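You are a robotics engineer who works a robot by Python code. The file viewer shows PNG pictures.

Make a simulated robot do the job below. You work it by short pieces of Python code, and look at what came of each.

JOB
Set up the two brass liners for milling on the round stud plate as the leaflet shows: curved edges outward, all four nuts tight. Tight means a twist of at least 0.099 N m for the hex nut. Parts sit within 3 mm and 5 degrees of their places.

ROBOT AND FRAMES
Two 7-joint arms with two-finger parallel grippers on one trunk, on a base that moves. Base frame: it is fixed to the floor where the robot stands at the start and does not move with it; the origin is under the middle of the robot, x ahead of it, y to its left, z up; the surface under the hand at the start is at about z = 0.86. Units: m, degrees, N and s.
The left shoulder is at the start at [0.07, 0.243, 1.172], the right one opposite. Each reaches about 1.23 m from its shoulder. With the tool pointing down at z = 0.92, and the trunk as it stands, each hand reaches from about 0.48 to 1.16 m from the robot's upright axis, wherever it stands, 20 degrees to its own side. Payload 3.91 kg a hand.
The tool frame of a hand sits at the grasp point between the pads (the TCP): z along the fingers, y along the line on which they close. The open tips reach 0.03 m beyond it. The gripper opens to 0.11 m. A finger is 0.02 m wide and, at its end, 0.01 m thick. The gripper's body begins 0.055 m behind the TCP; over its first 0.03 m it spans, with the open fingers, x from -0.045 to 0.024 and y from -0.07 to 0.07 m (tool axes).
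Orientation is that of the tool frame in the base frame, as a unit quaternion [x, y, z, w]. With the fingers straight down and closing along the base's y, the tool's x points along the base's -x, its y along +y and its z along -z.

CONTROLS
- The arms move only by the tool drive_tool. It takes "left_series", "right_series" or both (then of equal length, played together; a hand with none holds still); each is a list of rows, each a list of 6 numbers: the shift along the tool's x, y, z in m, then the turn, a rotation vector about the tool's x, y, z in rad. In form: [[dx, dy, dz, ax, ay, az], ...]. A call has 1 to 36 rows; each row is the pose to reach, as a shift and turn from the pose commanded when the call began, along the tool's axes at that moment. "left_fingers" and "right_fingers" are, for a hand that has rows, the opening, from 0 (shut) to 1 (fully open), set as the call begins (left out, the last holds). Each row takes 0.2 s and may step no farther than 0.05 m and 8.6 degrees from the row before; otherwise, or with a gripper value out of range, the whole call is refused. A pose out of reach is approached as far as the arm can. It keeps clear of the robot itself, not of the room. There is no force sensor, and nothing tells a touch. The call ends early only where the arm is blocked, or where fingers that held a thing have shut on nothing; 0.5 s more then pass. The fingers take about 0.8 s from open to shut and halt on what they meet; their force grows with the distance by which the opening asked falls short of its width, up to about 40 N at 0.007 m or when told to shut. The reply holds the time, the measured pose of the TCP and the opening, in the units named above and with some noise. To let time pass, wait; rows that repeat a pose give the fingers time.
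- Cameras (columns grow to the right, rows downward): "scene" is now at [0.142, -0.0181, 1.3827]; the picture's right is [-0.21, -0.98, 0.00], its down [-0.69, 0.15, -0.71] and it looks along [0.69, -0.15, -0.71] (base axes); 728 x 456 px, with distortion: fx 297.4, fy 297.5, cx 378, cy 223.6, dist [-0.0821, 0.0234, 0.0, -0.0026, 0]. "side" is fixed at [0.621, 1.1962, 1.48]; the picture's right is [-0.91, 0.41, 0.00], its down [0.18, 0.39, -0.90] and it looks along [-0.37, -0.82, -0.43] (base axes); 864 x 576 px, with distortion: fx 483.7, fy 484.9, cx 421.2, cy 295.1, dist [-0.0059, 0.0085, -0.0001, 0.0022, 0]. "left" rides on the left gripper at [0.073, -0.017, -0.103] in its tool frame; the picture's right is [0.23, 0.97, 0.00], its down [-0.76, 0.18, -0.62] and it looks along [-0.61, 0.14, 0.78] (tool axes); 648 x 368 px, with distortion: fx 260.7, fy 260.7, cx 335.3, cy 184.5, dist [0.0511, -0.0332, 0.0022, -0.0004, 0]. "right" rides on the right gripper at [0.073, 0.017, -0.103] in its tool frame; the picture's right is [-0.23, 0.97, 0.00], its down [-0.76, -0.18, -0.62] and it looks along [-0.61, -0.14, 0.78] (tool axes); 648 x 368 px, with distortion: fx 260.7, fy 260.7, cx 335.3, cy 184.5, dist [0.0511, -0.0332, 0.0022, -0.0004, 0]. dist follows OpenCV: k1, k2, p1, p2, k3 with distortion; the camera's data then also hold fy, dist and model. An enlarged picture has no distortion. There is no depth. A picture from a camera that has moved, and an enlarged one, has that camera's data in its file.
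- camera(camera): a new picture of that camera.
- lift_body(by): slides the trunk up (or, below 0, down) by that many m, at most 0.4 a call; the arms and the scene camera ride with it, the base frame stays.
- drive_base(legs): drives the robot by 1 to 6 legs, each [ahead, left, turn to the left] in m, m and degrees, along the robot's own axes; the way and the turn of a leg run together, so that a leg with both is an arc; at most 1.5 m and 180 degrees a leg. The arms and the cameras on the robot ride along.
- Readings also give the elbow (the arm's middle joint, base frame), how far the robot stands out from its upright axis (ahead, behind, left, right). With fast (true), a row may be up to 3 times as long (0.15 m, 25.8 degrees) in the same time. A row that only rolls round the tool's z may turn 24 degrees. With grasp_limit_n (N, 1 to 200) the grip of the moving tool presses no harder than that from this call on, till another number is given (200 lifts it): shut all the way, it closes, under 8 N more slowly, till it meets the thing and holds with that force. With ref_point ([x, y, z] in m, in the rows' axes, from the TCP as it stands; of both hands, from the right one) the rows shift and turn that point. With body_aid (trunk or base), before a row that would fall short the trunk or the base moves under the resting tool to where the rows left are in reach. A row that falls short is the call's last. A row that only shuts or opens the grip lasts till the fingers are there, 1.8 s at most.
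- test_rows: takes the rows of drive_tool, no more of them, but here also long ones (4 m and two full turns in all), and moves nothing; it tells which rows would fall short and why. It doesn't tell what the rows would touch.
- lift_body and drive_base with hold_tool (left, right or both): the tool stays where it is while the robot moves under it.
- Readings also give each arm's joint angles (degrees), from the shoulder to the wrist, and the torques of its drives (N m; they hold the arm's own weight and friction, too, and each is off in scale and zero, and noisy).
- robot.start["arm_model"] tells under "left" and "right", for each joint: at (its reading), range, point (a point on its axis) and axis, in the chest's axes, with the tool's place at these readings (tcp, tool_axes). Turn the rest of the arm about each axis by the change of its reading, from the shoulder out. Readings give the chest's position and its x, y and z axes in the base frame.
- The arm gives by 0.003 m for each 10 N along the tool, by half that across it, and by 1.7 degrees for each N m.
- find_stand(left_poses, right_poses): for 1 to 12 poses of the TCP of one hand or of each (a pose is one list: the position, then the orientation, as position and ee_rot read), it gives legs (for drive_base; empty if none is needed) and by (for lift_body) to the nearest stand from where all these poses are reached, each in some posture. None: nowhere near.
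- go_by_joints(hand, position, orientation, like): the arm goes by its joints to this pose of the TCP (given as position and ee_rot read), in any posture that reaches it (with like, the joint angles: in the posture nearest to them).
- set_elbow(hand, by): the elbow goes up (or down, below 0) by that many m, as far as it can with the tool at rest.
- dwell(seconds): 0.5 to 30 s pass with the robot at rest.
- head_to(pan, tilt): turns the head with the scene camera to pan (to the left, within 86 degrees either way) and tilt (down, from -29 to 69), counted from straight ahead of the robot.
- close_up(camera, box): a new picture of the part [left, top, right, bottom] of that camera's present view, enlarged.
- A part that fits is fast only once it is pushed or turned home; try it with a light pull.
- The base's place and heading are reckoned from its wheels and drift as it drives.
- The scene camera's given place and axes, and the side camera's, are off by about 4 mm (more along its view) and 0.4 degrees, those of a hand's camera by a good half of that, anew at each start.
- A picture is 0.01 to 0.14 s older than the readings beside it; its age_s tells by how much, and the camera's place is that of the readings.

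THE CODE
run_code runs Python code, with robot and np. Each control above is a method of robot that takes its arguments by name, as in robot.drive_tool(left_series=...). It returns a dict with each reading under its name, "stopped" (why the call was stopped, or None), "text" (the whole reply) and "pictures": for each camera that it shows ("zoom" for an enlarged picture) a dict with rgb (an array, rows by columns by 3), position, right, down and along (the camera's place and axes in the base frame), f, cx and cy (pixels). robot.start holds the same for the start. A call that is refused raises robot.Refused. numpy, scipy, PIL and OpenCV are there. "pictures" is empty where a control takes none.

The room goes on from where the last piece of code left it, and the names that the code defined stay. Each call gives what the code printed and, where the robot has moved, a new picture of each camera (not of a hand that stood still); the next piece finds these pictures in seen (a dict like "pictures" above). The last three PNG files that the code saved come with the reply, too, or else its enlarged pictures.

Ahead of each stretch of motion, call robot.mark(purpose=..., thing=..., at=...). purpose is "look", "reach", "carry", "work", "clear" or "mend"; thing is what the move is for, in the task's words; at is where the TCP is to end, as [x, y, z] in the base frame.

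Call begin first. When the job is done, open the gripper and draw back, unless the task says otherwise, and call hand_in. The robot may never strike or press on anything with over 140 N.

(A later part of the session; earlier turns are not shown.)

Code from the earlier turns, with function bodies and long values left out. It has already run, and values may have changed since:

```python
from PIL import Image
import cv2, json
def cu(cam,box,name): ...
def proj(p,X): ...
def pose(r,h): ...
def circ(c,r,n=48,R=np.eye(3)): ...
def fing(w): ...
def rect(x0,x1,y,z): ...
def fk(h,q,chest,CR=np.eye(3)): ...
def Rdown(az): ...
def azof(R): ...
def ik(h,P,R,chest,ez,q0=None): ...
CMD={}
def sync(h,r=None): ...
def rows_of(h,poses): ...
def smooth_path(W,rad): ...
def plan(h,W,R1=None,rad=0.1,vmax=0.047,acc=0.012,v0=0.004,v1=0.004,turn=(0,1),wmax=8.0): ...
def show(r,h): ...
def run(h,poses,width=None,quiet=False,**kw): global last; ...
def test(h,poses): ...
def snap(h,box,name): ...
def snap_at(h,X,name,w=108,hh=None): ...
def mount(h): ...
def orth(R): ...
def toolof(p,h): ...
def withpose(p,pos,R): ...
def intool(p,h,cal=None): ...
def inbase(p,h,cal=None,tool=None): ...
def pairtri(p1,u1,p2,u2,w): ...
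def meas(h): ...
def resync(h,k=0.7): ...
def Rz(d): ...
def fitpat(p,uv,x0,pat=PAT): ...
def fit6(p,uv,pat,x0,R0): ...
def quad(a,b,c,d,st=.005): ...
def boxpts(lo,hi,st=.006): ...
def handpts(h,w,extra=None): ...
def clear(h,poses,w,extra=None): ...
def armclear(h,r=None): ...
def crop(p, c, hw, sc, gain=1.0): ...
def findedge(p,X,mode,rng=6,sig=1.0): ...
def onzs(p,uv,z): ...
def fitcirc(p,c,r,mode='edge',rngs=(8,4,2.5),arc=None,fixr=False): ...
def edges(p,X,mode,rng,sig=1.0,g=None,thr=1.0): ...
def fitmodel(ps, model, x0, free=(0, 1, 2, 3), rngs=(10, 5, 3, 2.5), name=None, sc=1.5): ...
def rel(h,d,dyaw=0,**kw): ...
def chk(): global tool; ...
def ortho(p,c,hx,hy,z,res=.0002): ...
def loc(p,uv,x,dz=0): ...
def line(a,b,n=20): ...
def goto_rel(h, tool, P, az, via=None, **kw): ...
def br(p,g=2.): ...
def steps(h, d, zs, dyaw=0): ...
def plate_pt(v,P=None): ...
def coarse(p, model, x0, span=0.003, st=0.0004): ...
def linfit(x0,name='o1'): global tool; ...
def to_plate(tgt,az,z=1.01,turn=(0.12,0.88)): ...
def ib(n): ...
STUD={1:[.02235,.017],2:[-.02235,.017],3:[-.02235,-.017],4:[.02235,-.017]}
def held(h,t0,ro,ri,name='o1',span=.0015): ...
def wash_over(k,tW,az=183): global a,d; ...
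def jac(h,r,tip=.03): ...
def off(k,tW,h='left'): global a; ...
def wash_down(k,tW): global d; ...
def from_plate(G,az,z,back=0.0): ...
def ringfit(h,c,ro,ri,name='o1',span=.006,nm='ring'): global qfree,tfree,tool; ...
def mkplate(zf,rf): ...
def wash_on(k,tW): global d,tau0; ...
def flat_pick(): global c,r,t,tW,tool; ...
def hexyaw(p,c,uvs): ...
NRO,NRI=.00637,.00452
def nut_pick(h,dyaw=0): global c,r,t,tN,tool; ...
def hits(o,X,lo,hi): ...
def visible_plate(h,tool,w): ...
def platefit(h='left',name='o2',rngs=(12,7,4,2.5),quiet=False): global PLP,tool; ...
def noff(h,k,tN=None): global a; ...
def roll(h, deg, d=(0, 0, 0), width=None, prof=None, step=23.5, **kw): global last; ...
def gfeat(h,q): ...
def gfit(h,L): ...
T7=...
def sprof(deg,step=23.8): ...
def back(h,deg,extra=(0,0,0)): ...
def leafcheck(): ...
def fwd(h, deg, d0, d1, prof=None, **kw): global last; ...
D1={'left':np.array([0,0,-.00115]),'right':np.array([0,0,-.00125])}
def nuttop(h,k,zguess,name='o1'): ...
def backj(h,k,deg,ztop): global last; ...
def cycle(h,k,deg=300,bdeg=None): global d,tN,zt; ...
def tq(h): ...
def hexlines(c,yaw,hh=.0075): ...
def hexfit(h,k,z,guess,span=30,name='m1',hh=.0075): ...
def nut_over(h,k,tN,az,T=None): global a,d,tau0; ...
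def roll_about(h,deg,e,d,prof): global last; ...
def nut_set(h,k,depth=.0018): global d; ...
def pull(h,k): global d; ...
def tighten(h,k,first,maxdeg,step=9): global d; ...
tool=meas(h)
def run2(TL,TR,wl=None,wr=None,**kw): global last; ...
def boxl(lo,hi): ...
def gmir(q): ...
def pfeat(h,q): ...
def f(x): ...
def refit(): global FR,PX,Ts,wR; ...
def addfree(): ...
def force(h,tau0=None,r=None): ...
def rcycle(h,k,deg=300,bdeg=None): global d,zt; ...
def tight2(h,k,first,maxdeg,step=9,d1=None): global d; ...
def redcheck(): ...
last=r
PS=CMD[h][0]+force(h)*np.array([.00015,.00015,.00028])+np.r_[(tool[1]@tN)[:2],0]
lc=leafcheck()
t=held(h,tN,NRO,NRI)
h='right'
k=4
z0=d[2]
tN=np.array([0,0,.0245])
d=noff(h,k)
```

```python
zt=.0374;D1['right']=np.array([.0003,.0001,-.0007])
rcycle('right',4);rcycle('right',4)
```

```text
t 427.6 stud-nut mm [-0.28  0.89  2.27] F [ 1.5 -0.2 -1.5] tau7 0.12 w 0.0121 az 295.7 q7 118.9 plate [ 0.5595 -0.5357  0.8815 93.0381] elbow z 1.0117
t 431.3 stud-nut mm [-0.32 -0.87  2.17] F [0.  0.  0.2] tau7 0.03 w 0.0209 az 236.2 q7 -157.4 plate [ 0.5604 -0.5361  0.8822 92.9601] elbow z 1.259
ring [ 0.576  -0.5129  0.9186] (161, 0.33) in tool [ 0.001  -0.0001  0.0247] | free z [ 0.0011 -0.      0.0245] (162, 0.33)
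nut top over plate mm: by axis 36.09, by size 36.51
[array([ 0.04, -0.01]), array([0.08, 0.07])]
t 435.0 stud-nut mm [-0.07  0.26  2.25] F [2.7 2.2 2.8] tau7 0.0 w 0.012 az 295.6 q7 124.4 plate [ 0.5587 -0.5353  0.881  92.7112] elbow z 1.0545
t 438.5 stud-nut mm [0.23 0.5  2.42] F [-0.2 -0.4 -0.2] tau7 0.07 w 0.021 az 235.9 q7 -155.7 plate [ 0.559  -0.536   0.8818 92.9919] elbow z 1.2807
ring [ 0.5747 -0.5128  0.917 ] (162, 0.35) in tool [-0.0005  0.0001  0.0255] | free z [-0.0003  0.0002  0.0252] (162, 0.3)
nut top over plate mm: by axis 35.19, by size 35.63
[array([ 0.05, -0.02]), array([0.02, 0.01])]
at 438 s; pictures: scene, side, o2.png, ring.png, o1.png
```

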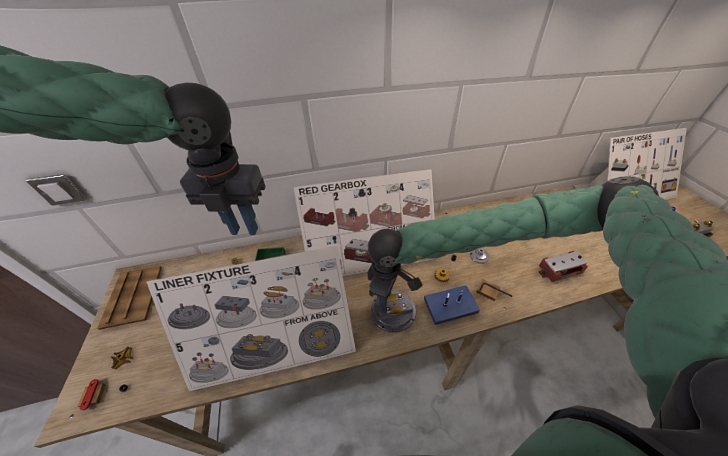

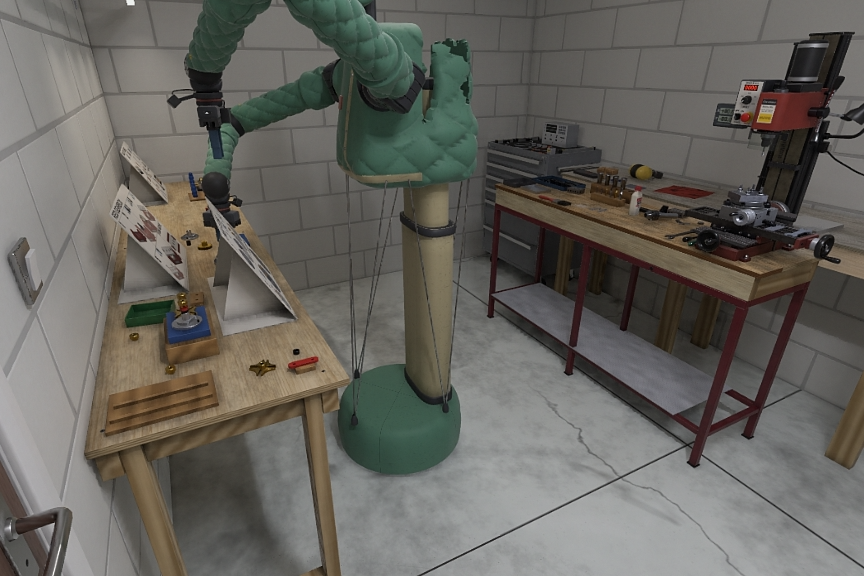

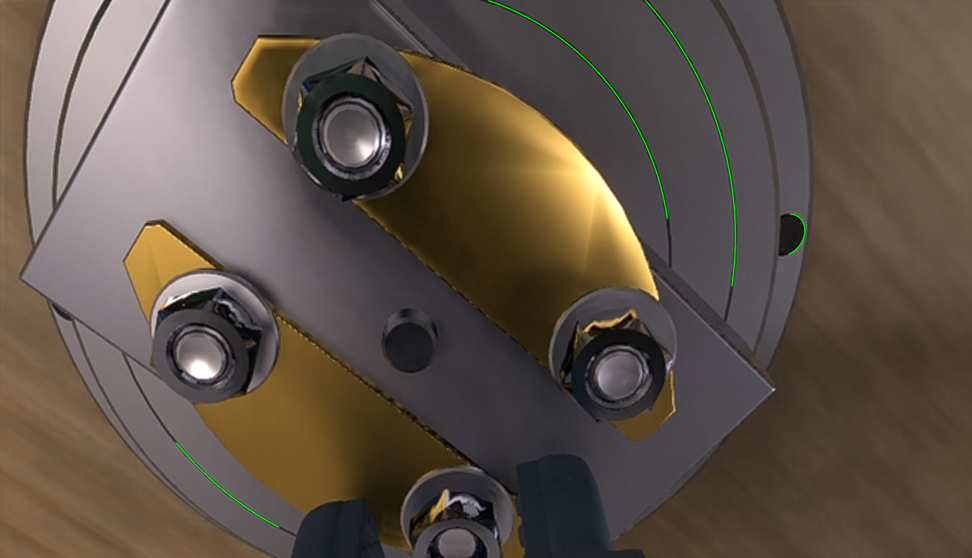

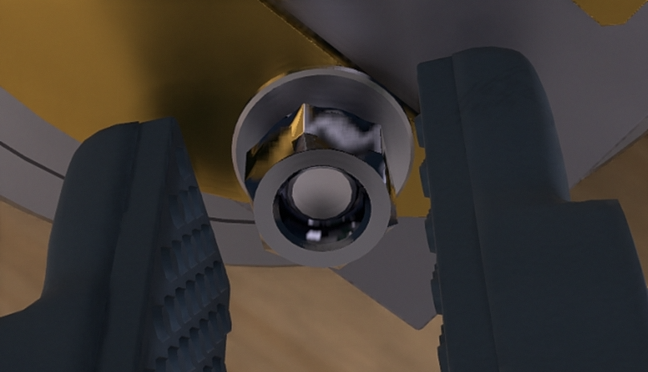

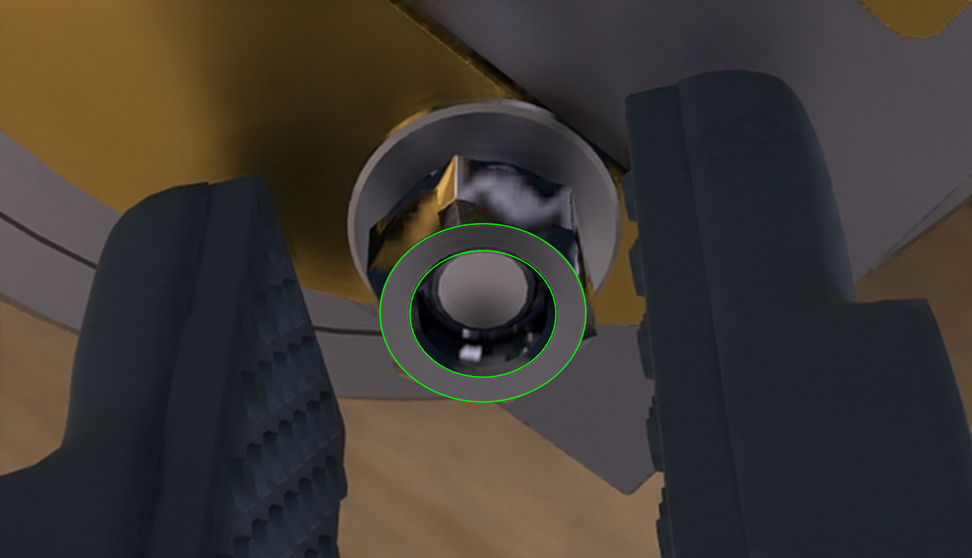

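```python
rcycle('right',4);rcycle('right',4);print(zt,T7,D1)
```

```text
t 442.0 stud-nut mm [-0.48  1.19  3.86] F [ 1.1 -0.4 -1.3] tau7 -0.01 w 0.0119 az 295.9 q7 124.3 plate [ 0.5602 -0.5371  0.8815 92.984 ] elbow z 1.0524
t 445.4 stud-nut mm [ 0.44 -0.04  4.53] F [ 0.3  0.5 -1.5] tau7 0.15 w 0.0207 az 236.1 q7 -155.7 plate [ 0.5606 -0.5363  0.8825 93.0467] elbow z 1.2819
ring [ 0.5763 -0.5131  0.9168] (162, 0.33) in tool [-0.0001 -0.0003  0.0244] | free z [ 0.0001 -0.0003  0.0241] (160, 0.25)
nut top over plate mm: by axis 34.08, by size 34.61
[array([0.03, 0.01]), array([0.03, 0.04])]
t 448.9 stud-nut mm [0.03 0.11 4.58] F [0.2 2.1 1.2] tau7 0.03 w 0.0123 az 295.5 q7 124.5 plate [ 0.5606 -0.5357  0.8812 92.9272] elbow z 1.0521
t 452.7 stud-nut mm [0.05 0.28 4.91] F [-0.1  0.6 -0.3] tau7 0.02 w 0.0212 az 236.0 q7 -155.7 plate [ 0.5604 -0.5358  0.8819 93.0874] elbow z 1.2829
ring [ 0.5761 -0.5127  0.9152] (158, 0.33) in tool [-0.0001  0.0001  0.025 ] | free z [0.     0.0002 0.0247] (156, 0.27)
nut top over plate mm: by axis 33.12, by size 33.58
[array([ 0.04, -0.01]), array([-0.03,  0.01])]
0.033316833064853946 {'left': np.float64(0.19), 'right': np.float64(0.03053277961574754)} {'left': array([ 0.0005,  0.0003, -0.0007]), 'right': array([ 0.0005,  0.0002, -0.0006])}
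at 453 s; pictures: scene, side, o2.png, ring.png, o1.png
```

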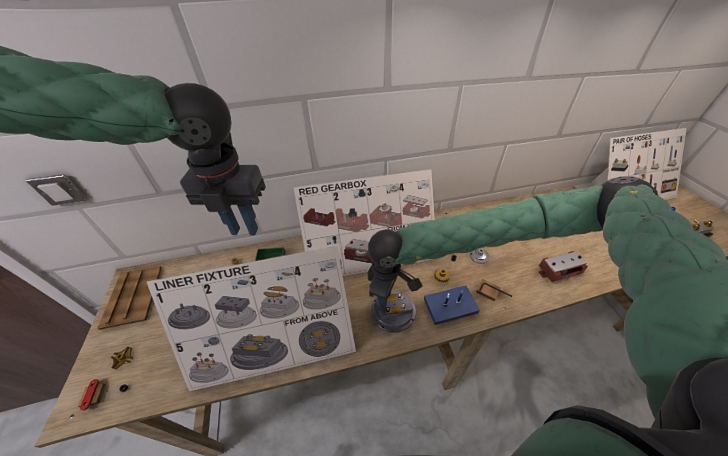

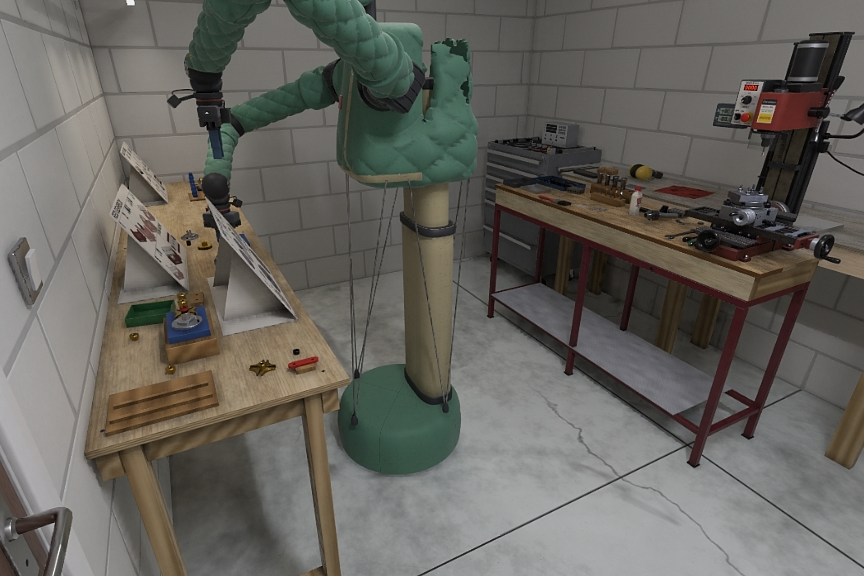

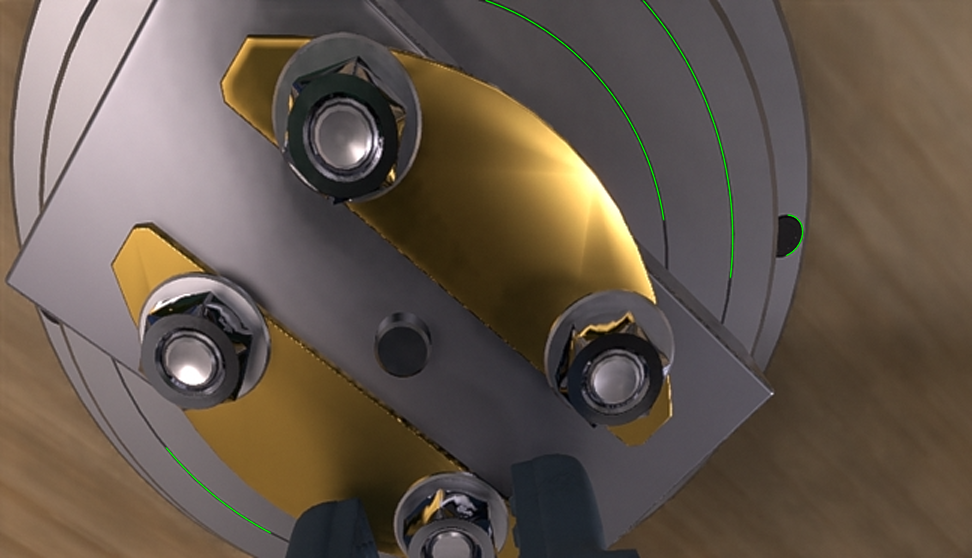

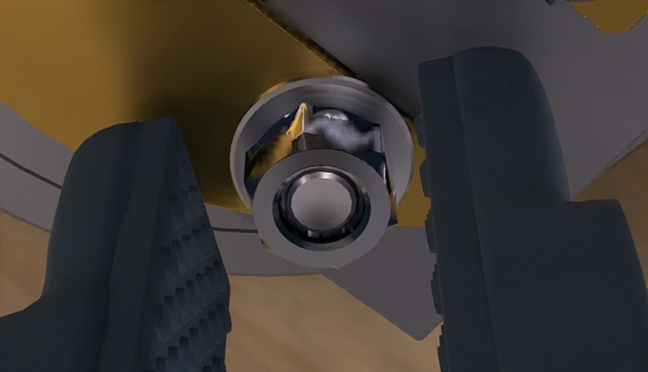

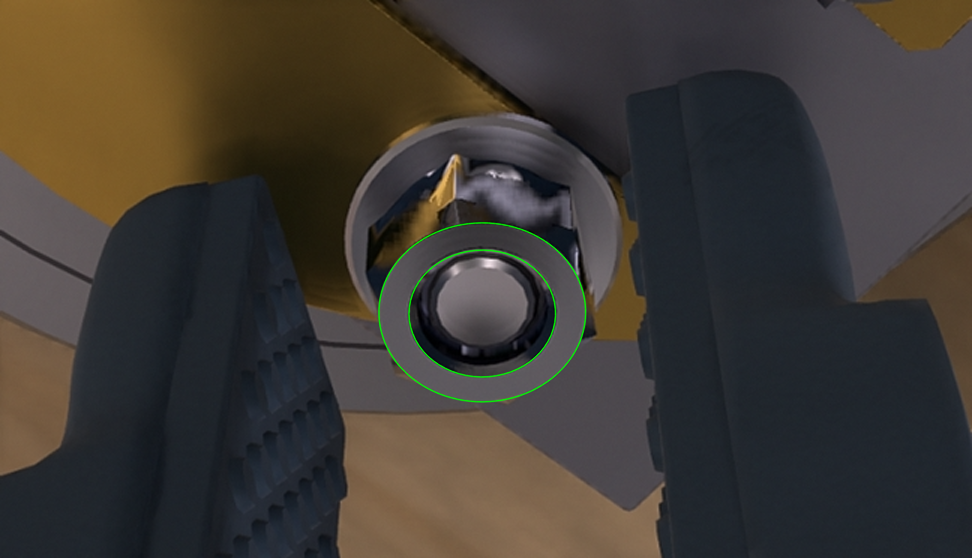

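```python
h='right';k=4
tot=tight2(h,k,328,346,step=8);nuttop(h,k,.032)
```

```text
328 twist 0.17 w 0.0124 F [-1.   0.   0.6] q7 150.2
333 twist 0.24 w 0.0124 F [-0.7 -1.2  2.4] q7 155.1
t 457.1 stud-nut mm [ 0.08 -0.13  5.2 ] F [-0.7 -1.2  2.4] tau7 0.27 w 0.0124 az 263.4 q7 155.1 plate [ 0.56   -0.5362  0.8814 92.8479] elbow z 1.041
nut yaw 268.9 (mod 60: 28.9), lag 5.5
ring [ 0.5758 -0.513   0.9134] (143, 0.44) in tool [ 0.0002 -0.      0.026 ] | free z [ 0.0003 -0.      0.0257] (142, 0.4)
nut top over plate mm: by axis 31.94, by size 32.30
at 457 s; pictures: scene, right, side, m1.png, ring.png, o1.png
```

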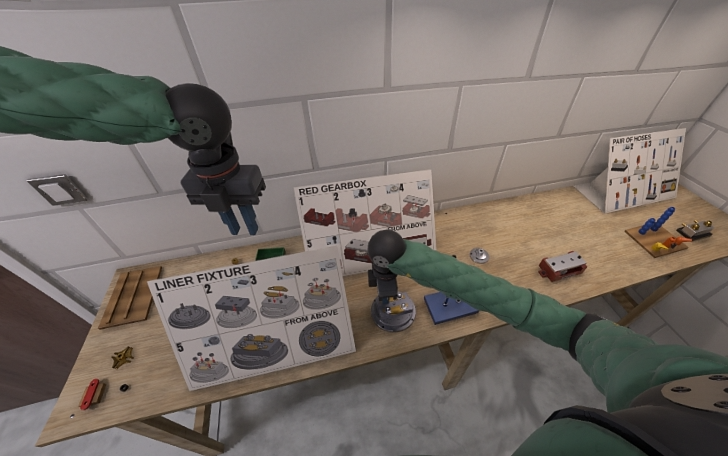

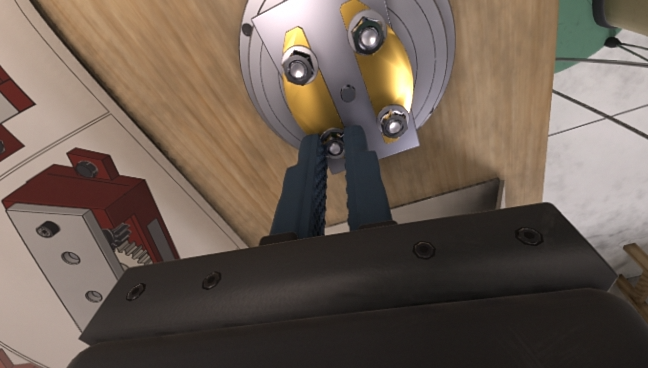

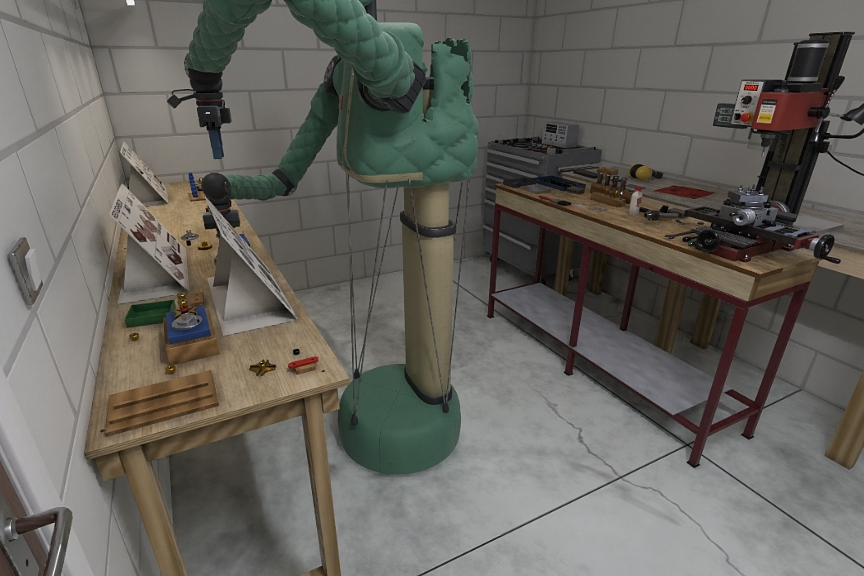

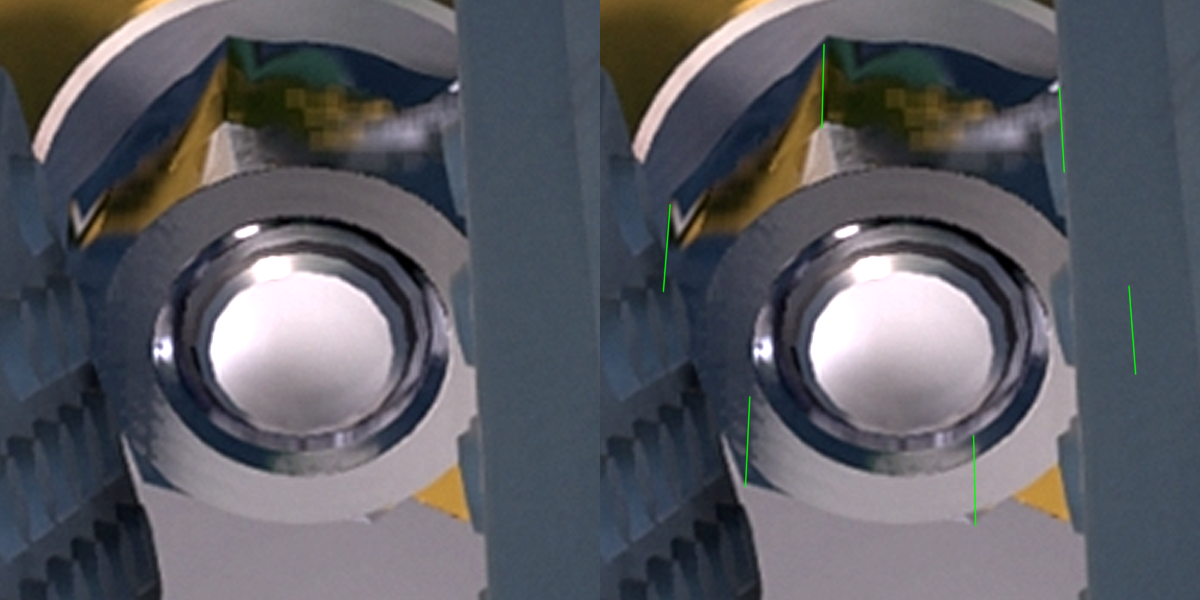

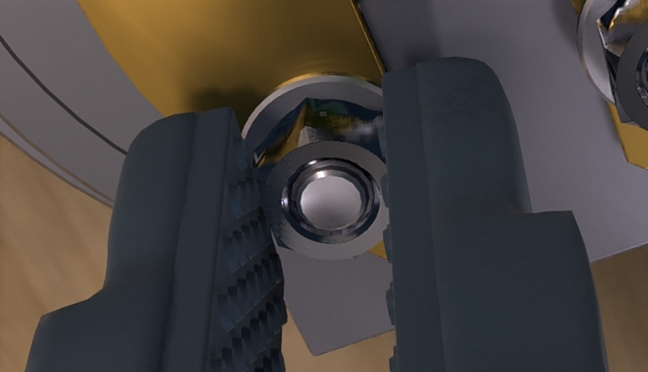

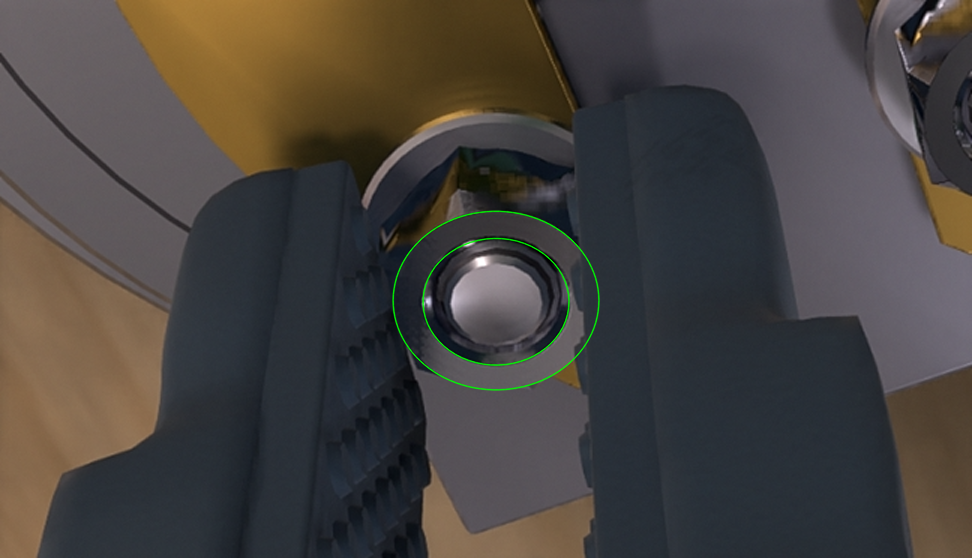

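```python
h='right';k=4
roll(h,7,prof=[7]);print('twist %.2f'%tq(h));d=noff(h,k);hexfit(h,k,.032,azof(tool[1])+10,12)
```

```text
twist 0.23
t 457.6 stud-nut mm [ 0.04 -0.47  5.15] F [ 0.2 -1.1  1.4] tau7 0.26 w 0.0126 az 256.8 q7 160.9 plate [ 0.5597 -0.536   0.8817 93.0089] elbow z 1.0308
nut yaw 268.3 (mod 60: 28.3), lag 11.5
at 458 s; pictures: scene, right, side, o2.png, hx.png, m1.png
```

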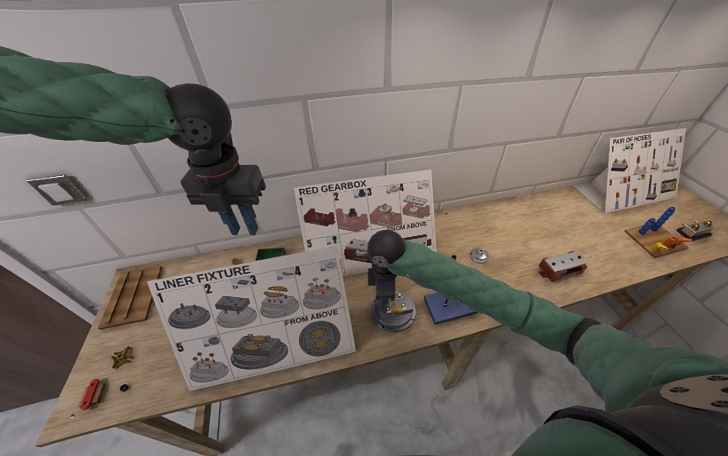

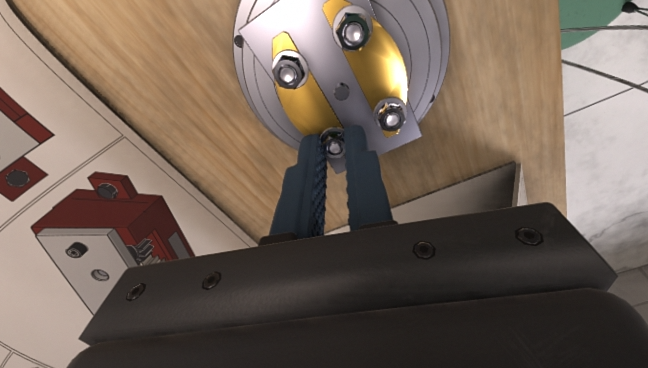

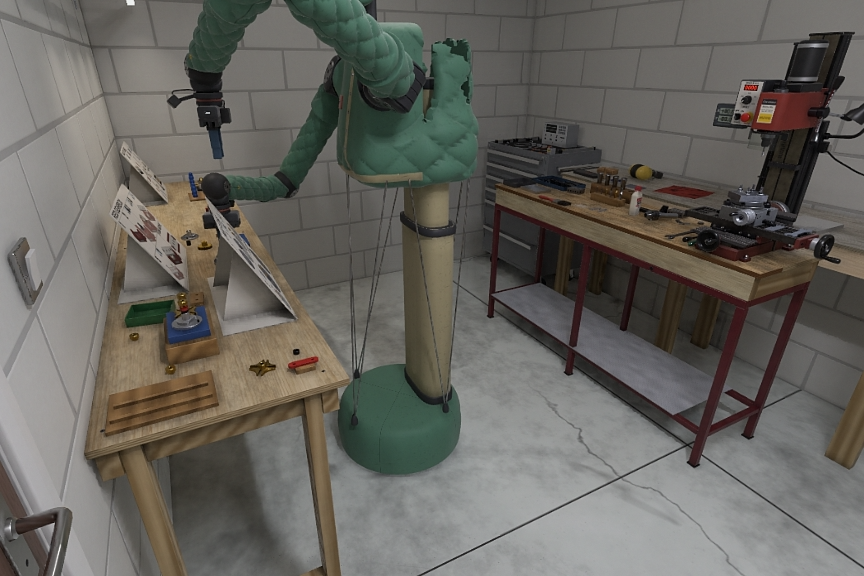

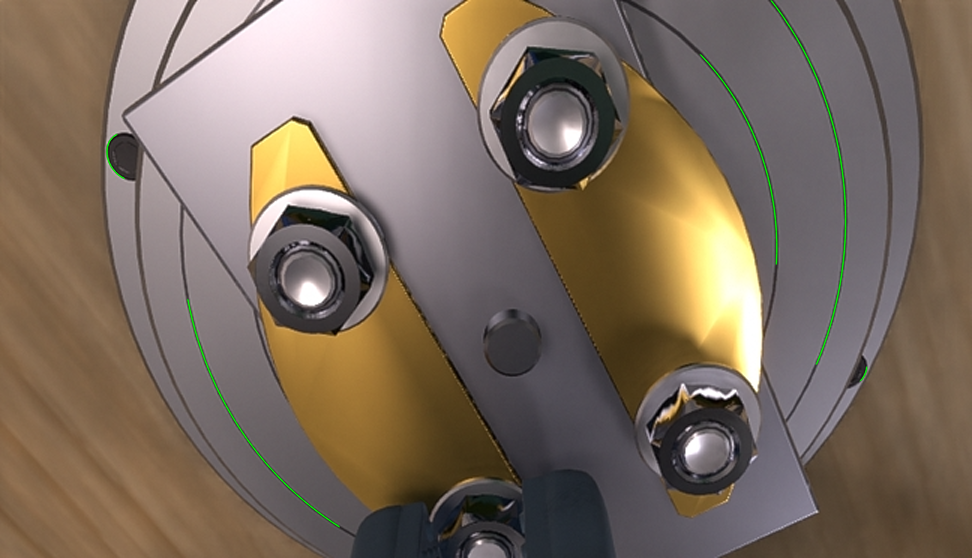

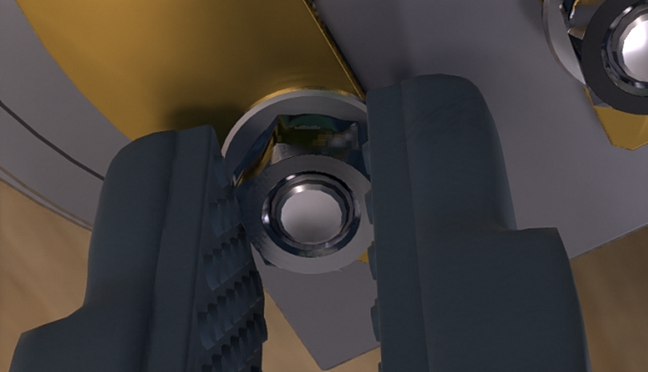

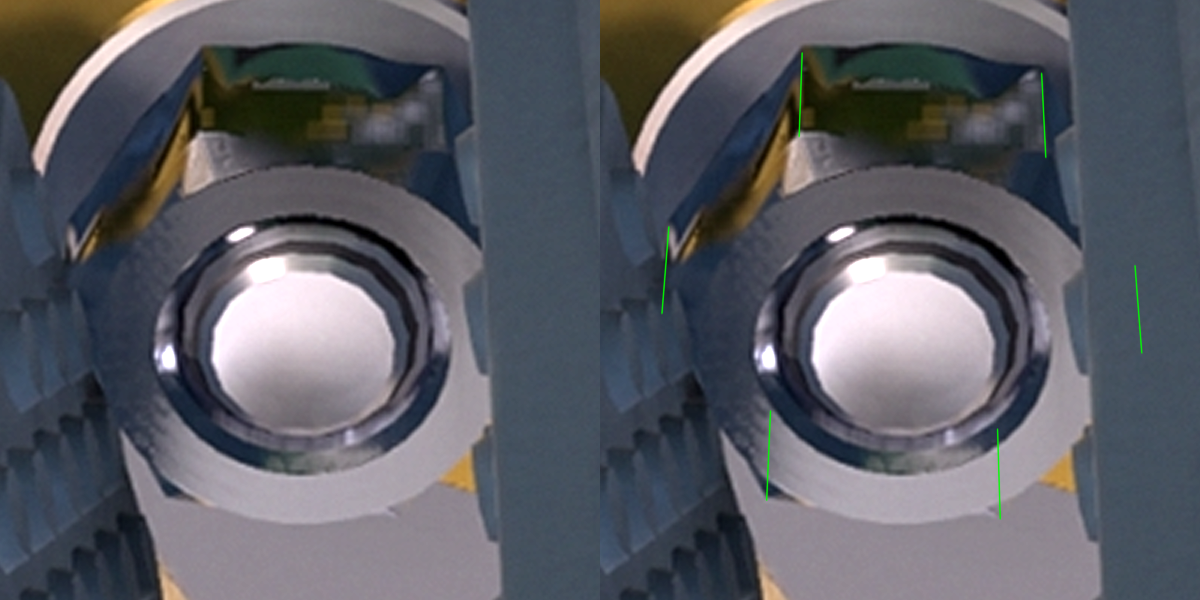

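```python
h='right';k=4
p0,R0=CMD[h];dd=force(h)*np.array([.00015,.00015,.00028])*.8
T=[(p0+dd*.5,R0)]+plan(h,[p0+dd+[0,0,.06],[.572,-.55,1.14]],rad=.04,vmax=.04,acc=.012,v0=.004,v1=.006)
cl=clear(h,T,.026);tt=test(h,T);print(len(T),cl,tt);assert min(v[0] for v in cl.values())>20 and tt.startswith('every')
robot.mark(purpose='clear',thing='nut',at=[.572,-.55,1.14])
r=run(h,T[:1],width=.026,quiet=True);d=noff(h,k);hexfit(h,k,.032,268,12);assert last['right_width']>.022
for kk in(1,2,3,4): nuttop(h,kk,.032)
r=run(h,T[1:]);print(leafcheck())
tool=meas(h);p=snap_at(h,plate_pt([0,0,.02]),'fin',170,110);Image.fromarray(cv2.resize(p['rgb'],None,fx=1.8,fy=1.8,interpolation=cv2.INTER_CUBIC)).save('fin.png')
cu('scene',[340,275,460,350],'fin2');cu('scene',[140,245,365,395],'fin3')
```

```text
10 {'leaf': (58, [0.576, -0.515, 0.942])} every row is in reach
t 458.3 stud-nut mm [ 0.19 -0.08  5.43] F [0.3 0.7 0.7] tau7 0.1 w 0.0259 az 256.1 q7 161.3 plate [ 0.5588 -0.5361  0.8819 93.0006] elbow z 1.0322
nut yaw 268.0 (mod 60: 28.0), lag 11.9
ring [ 0.5406 -0.5147  0.9139] (157, 0.41) in tool [0.01   0.0324 0.0258] | free z [0.0102 0.0323 0.0253] (156, 0.39)
nut top over plate mm: by axis 31.97, by size 32.52
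ring [ 0.5429 -0.5592  0.9139] (160, 0.5) in tool [0.0526 0.0195 0.026 ] | free z [0.0527 0.0195 0.0257] (159, 0.46)
nut top over plate mm: by axis 32.55, by size 32.32
ring [ 0.5768 -0.5575  0.9139] (156, 0.32) in tool [ 0.0428 -0.013   0.0259] | free z [ 0.0429 -0.0129  0.0255] (157, 0.31)
nut top over plate mm: by axis 31.65, by size 32.38
ring [ 0.5745 -0.5129  0.9139] (161, 0.36) in tool [ 0.0001 -0.0001  0.0258] | free z [ 0.0003 -0.0001  0.0254] (160, 0.35)
nut top over plate mm: by axis 31.93, by size 32.39
right t 460.6 p [ 0.5744 -0.549   1.1414] err mm [2.4 1.  1.4] rot err [-0.23  0.11  0.1 ] az 256.1 w 0.0259 stop None
   q [40.8, 42.0, -46.8, 130.2, -115.1, 115.0, 173.1] tau [34.37, 19.32, 17.96, 11.56, -0.09, 0.03, 0.15] elbow [0.3684, -0.964, 1.1406] chest z 1.4419
[array([ 0.03, -0.  ]), array([-0.01, -0.04])]
at 461 s; pictures: scene, right, side, fin.png, fin2.png, fin3.png
```

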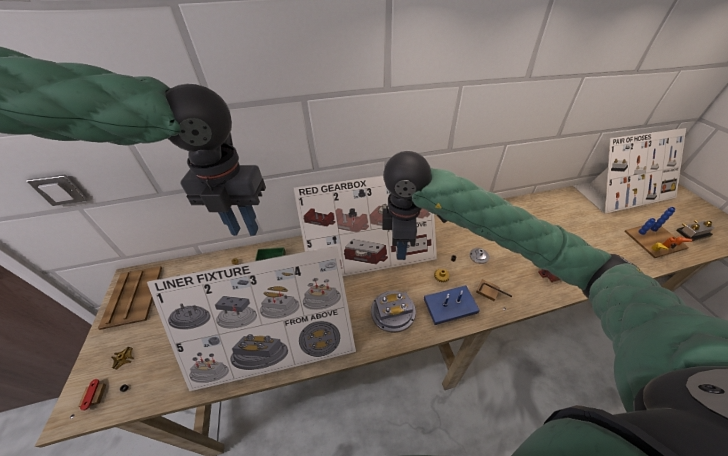

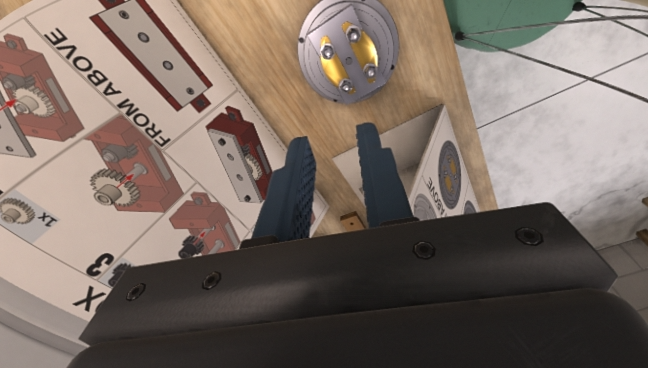

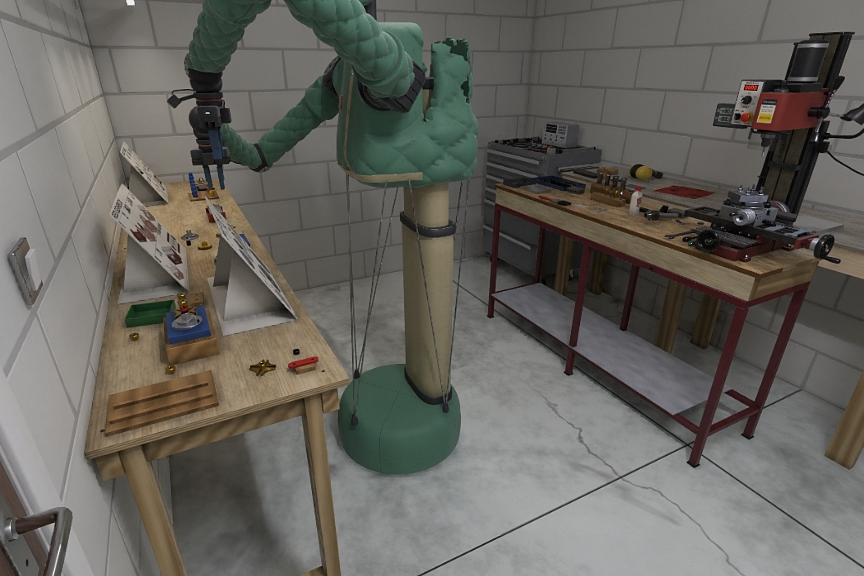

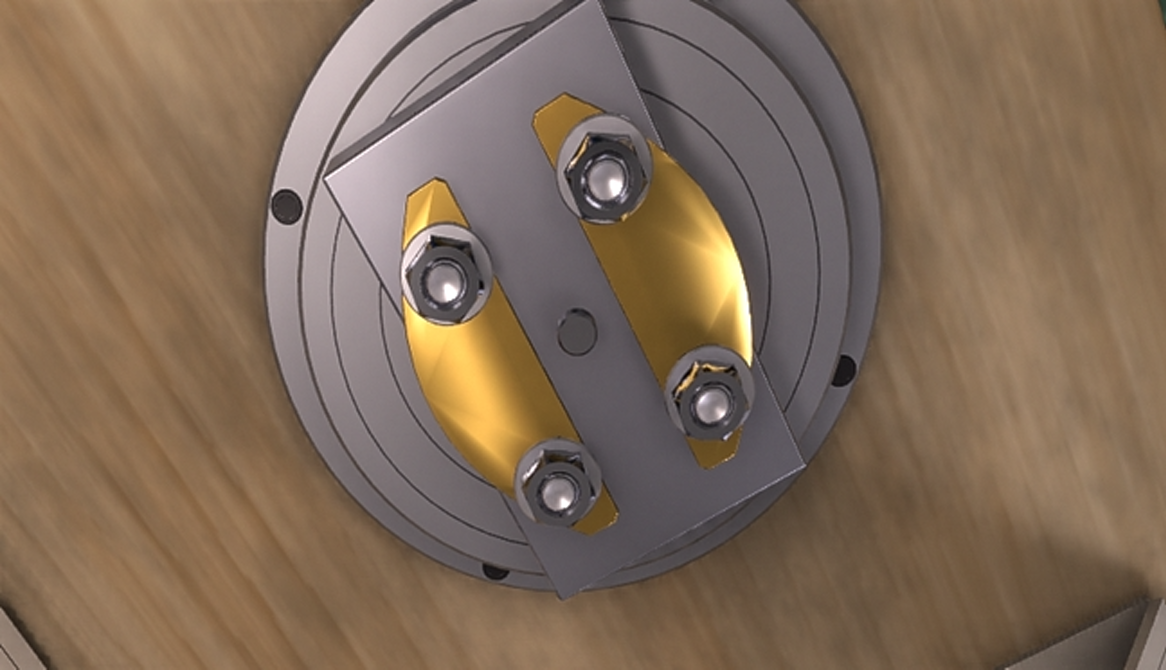

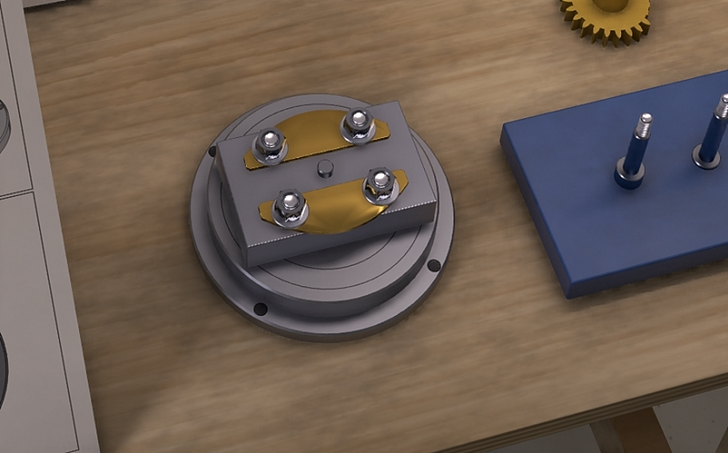

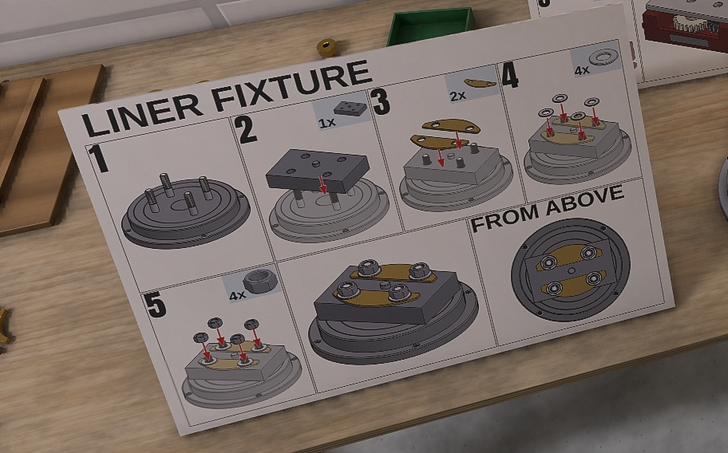

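Request:
hand_in()

```text
Handed in.
```

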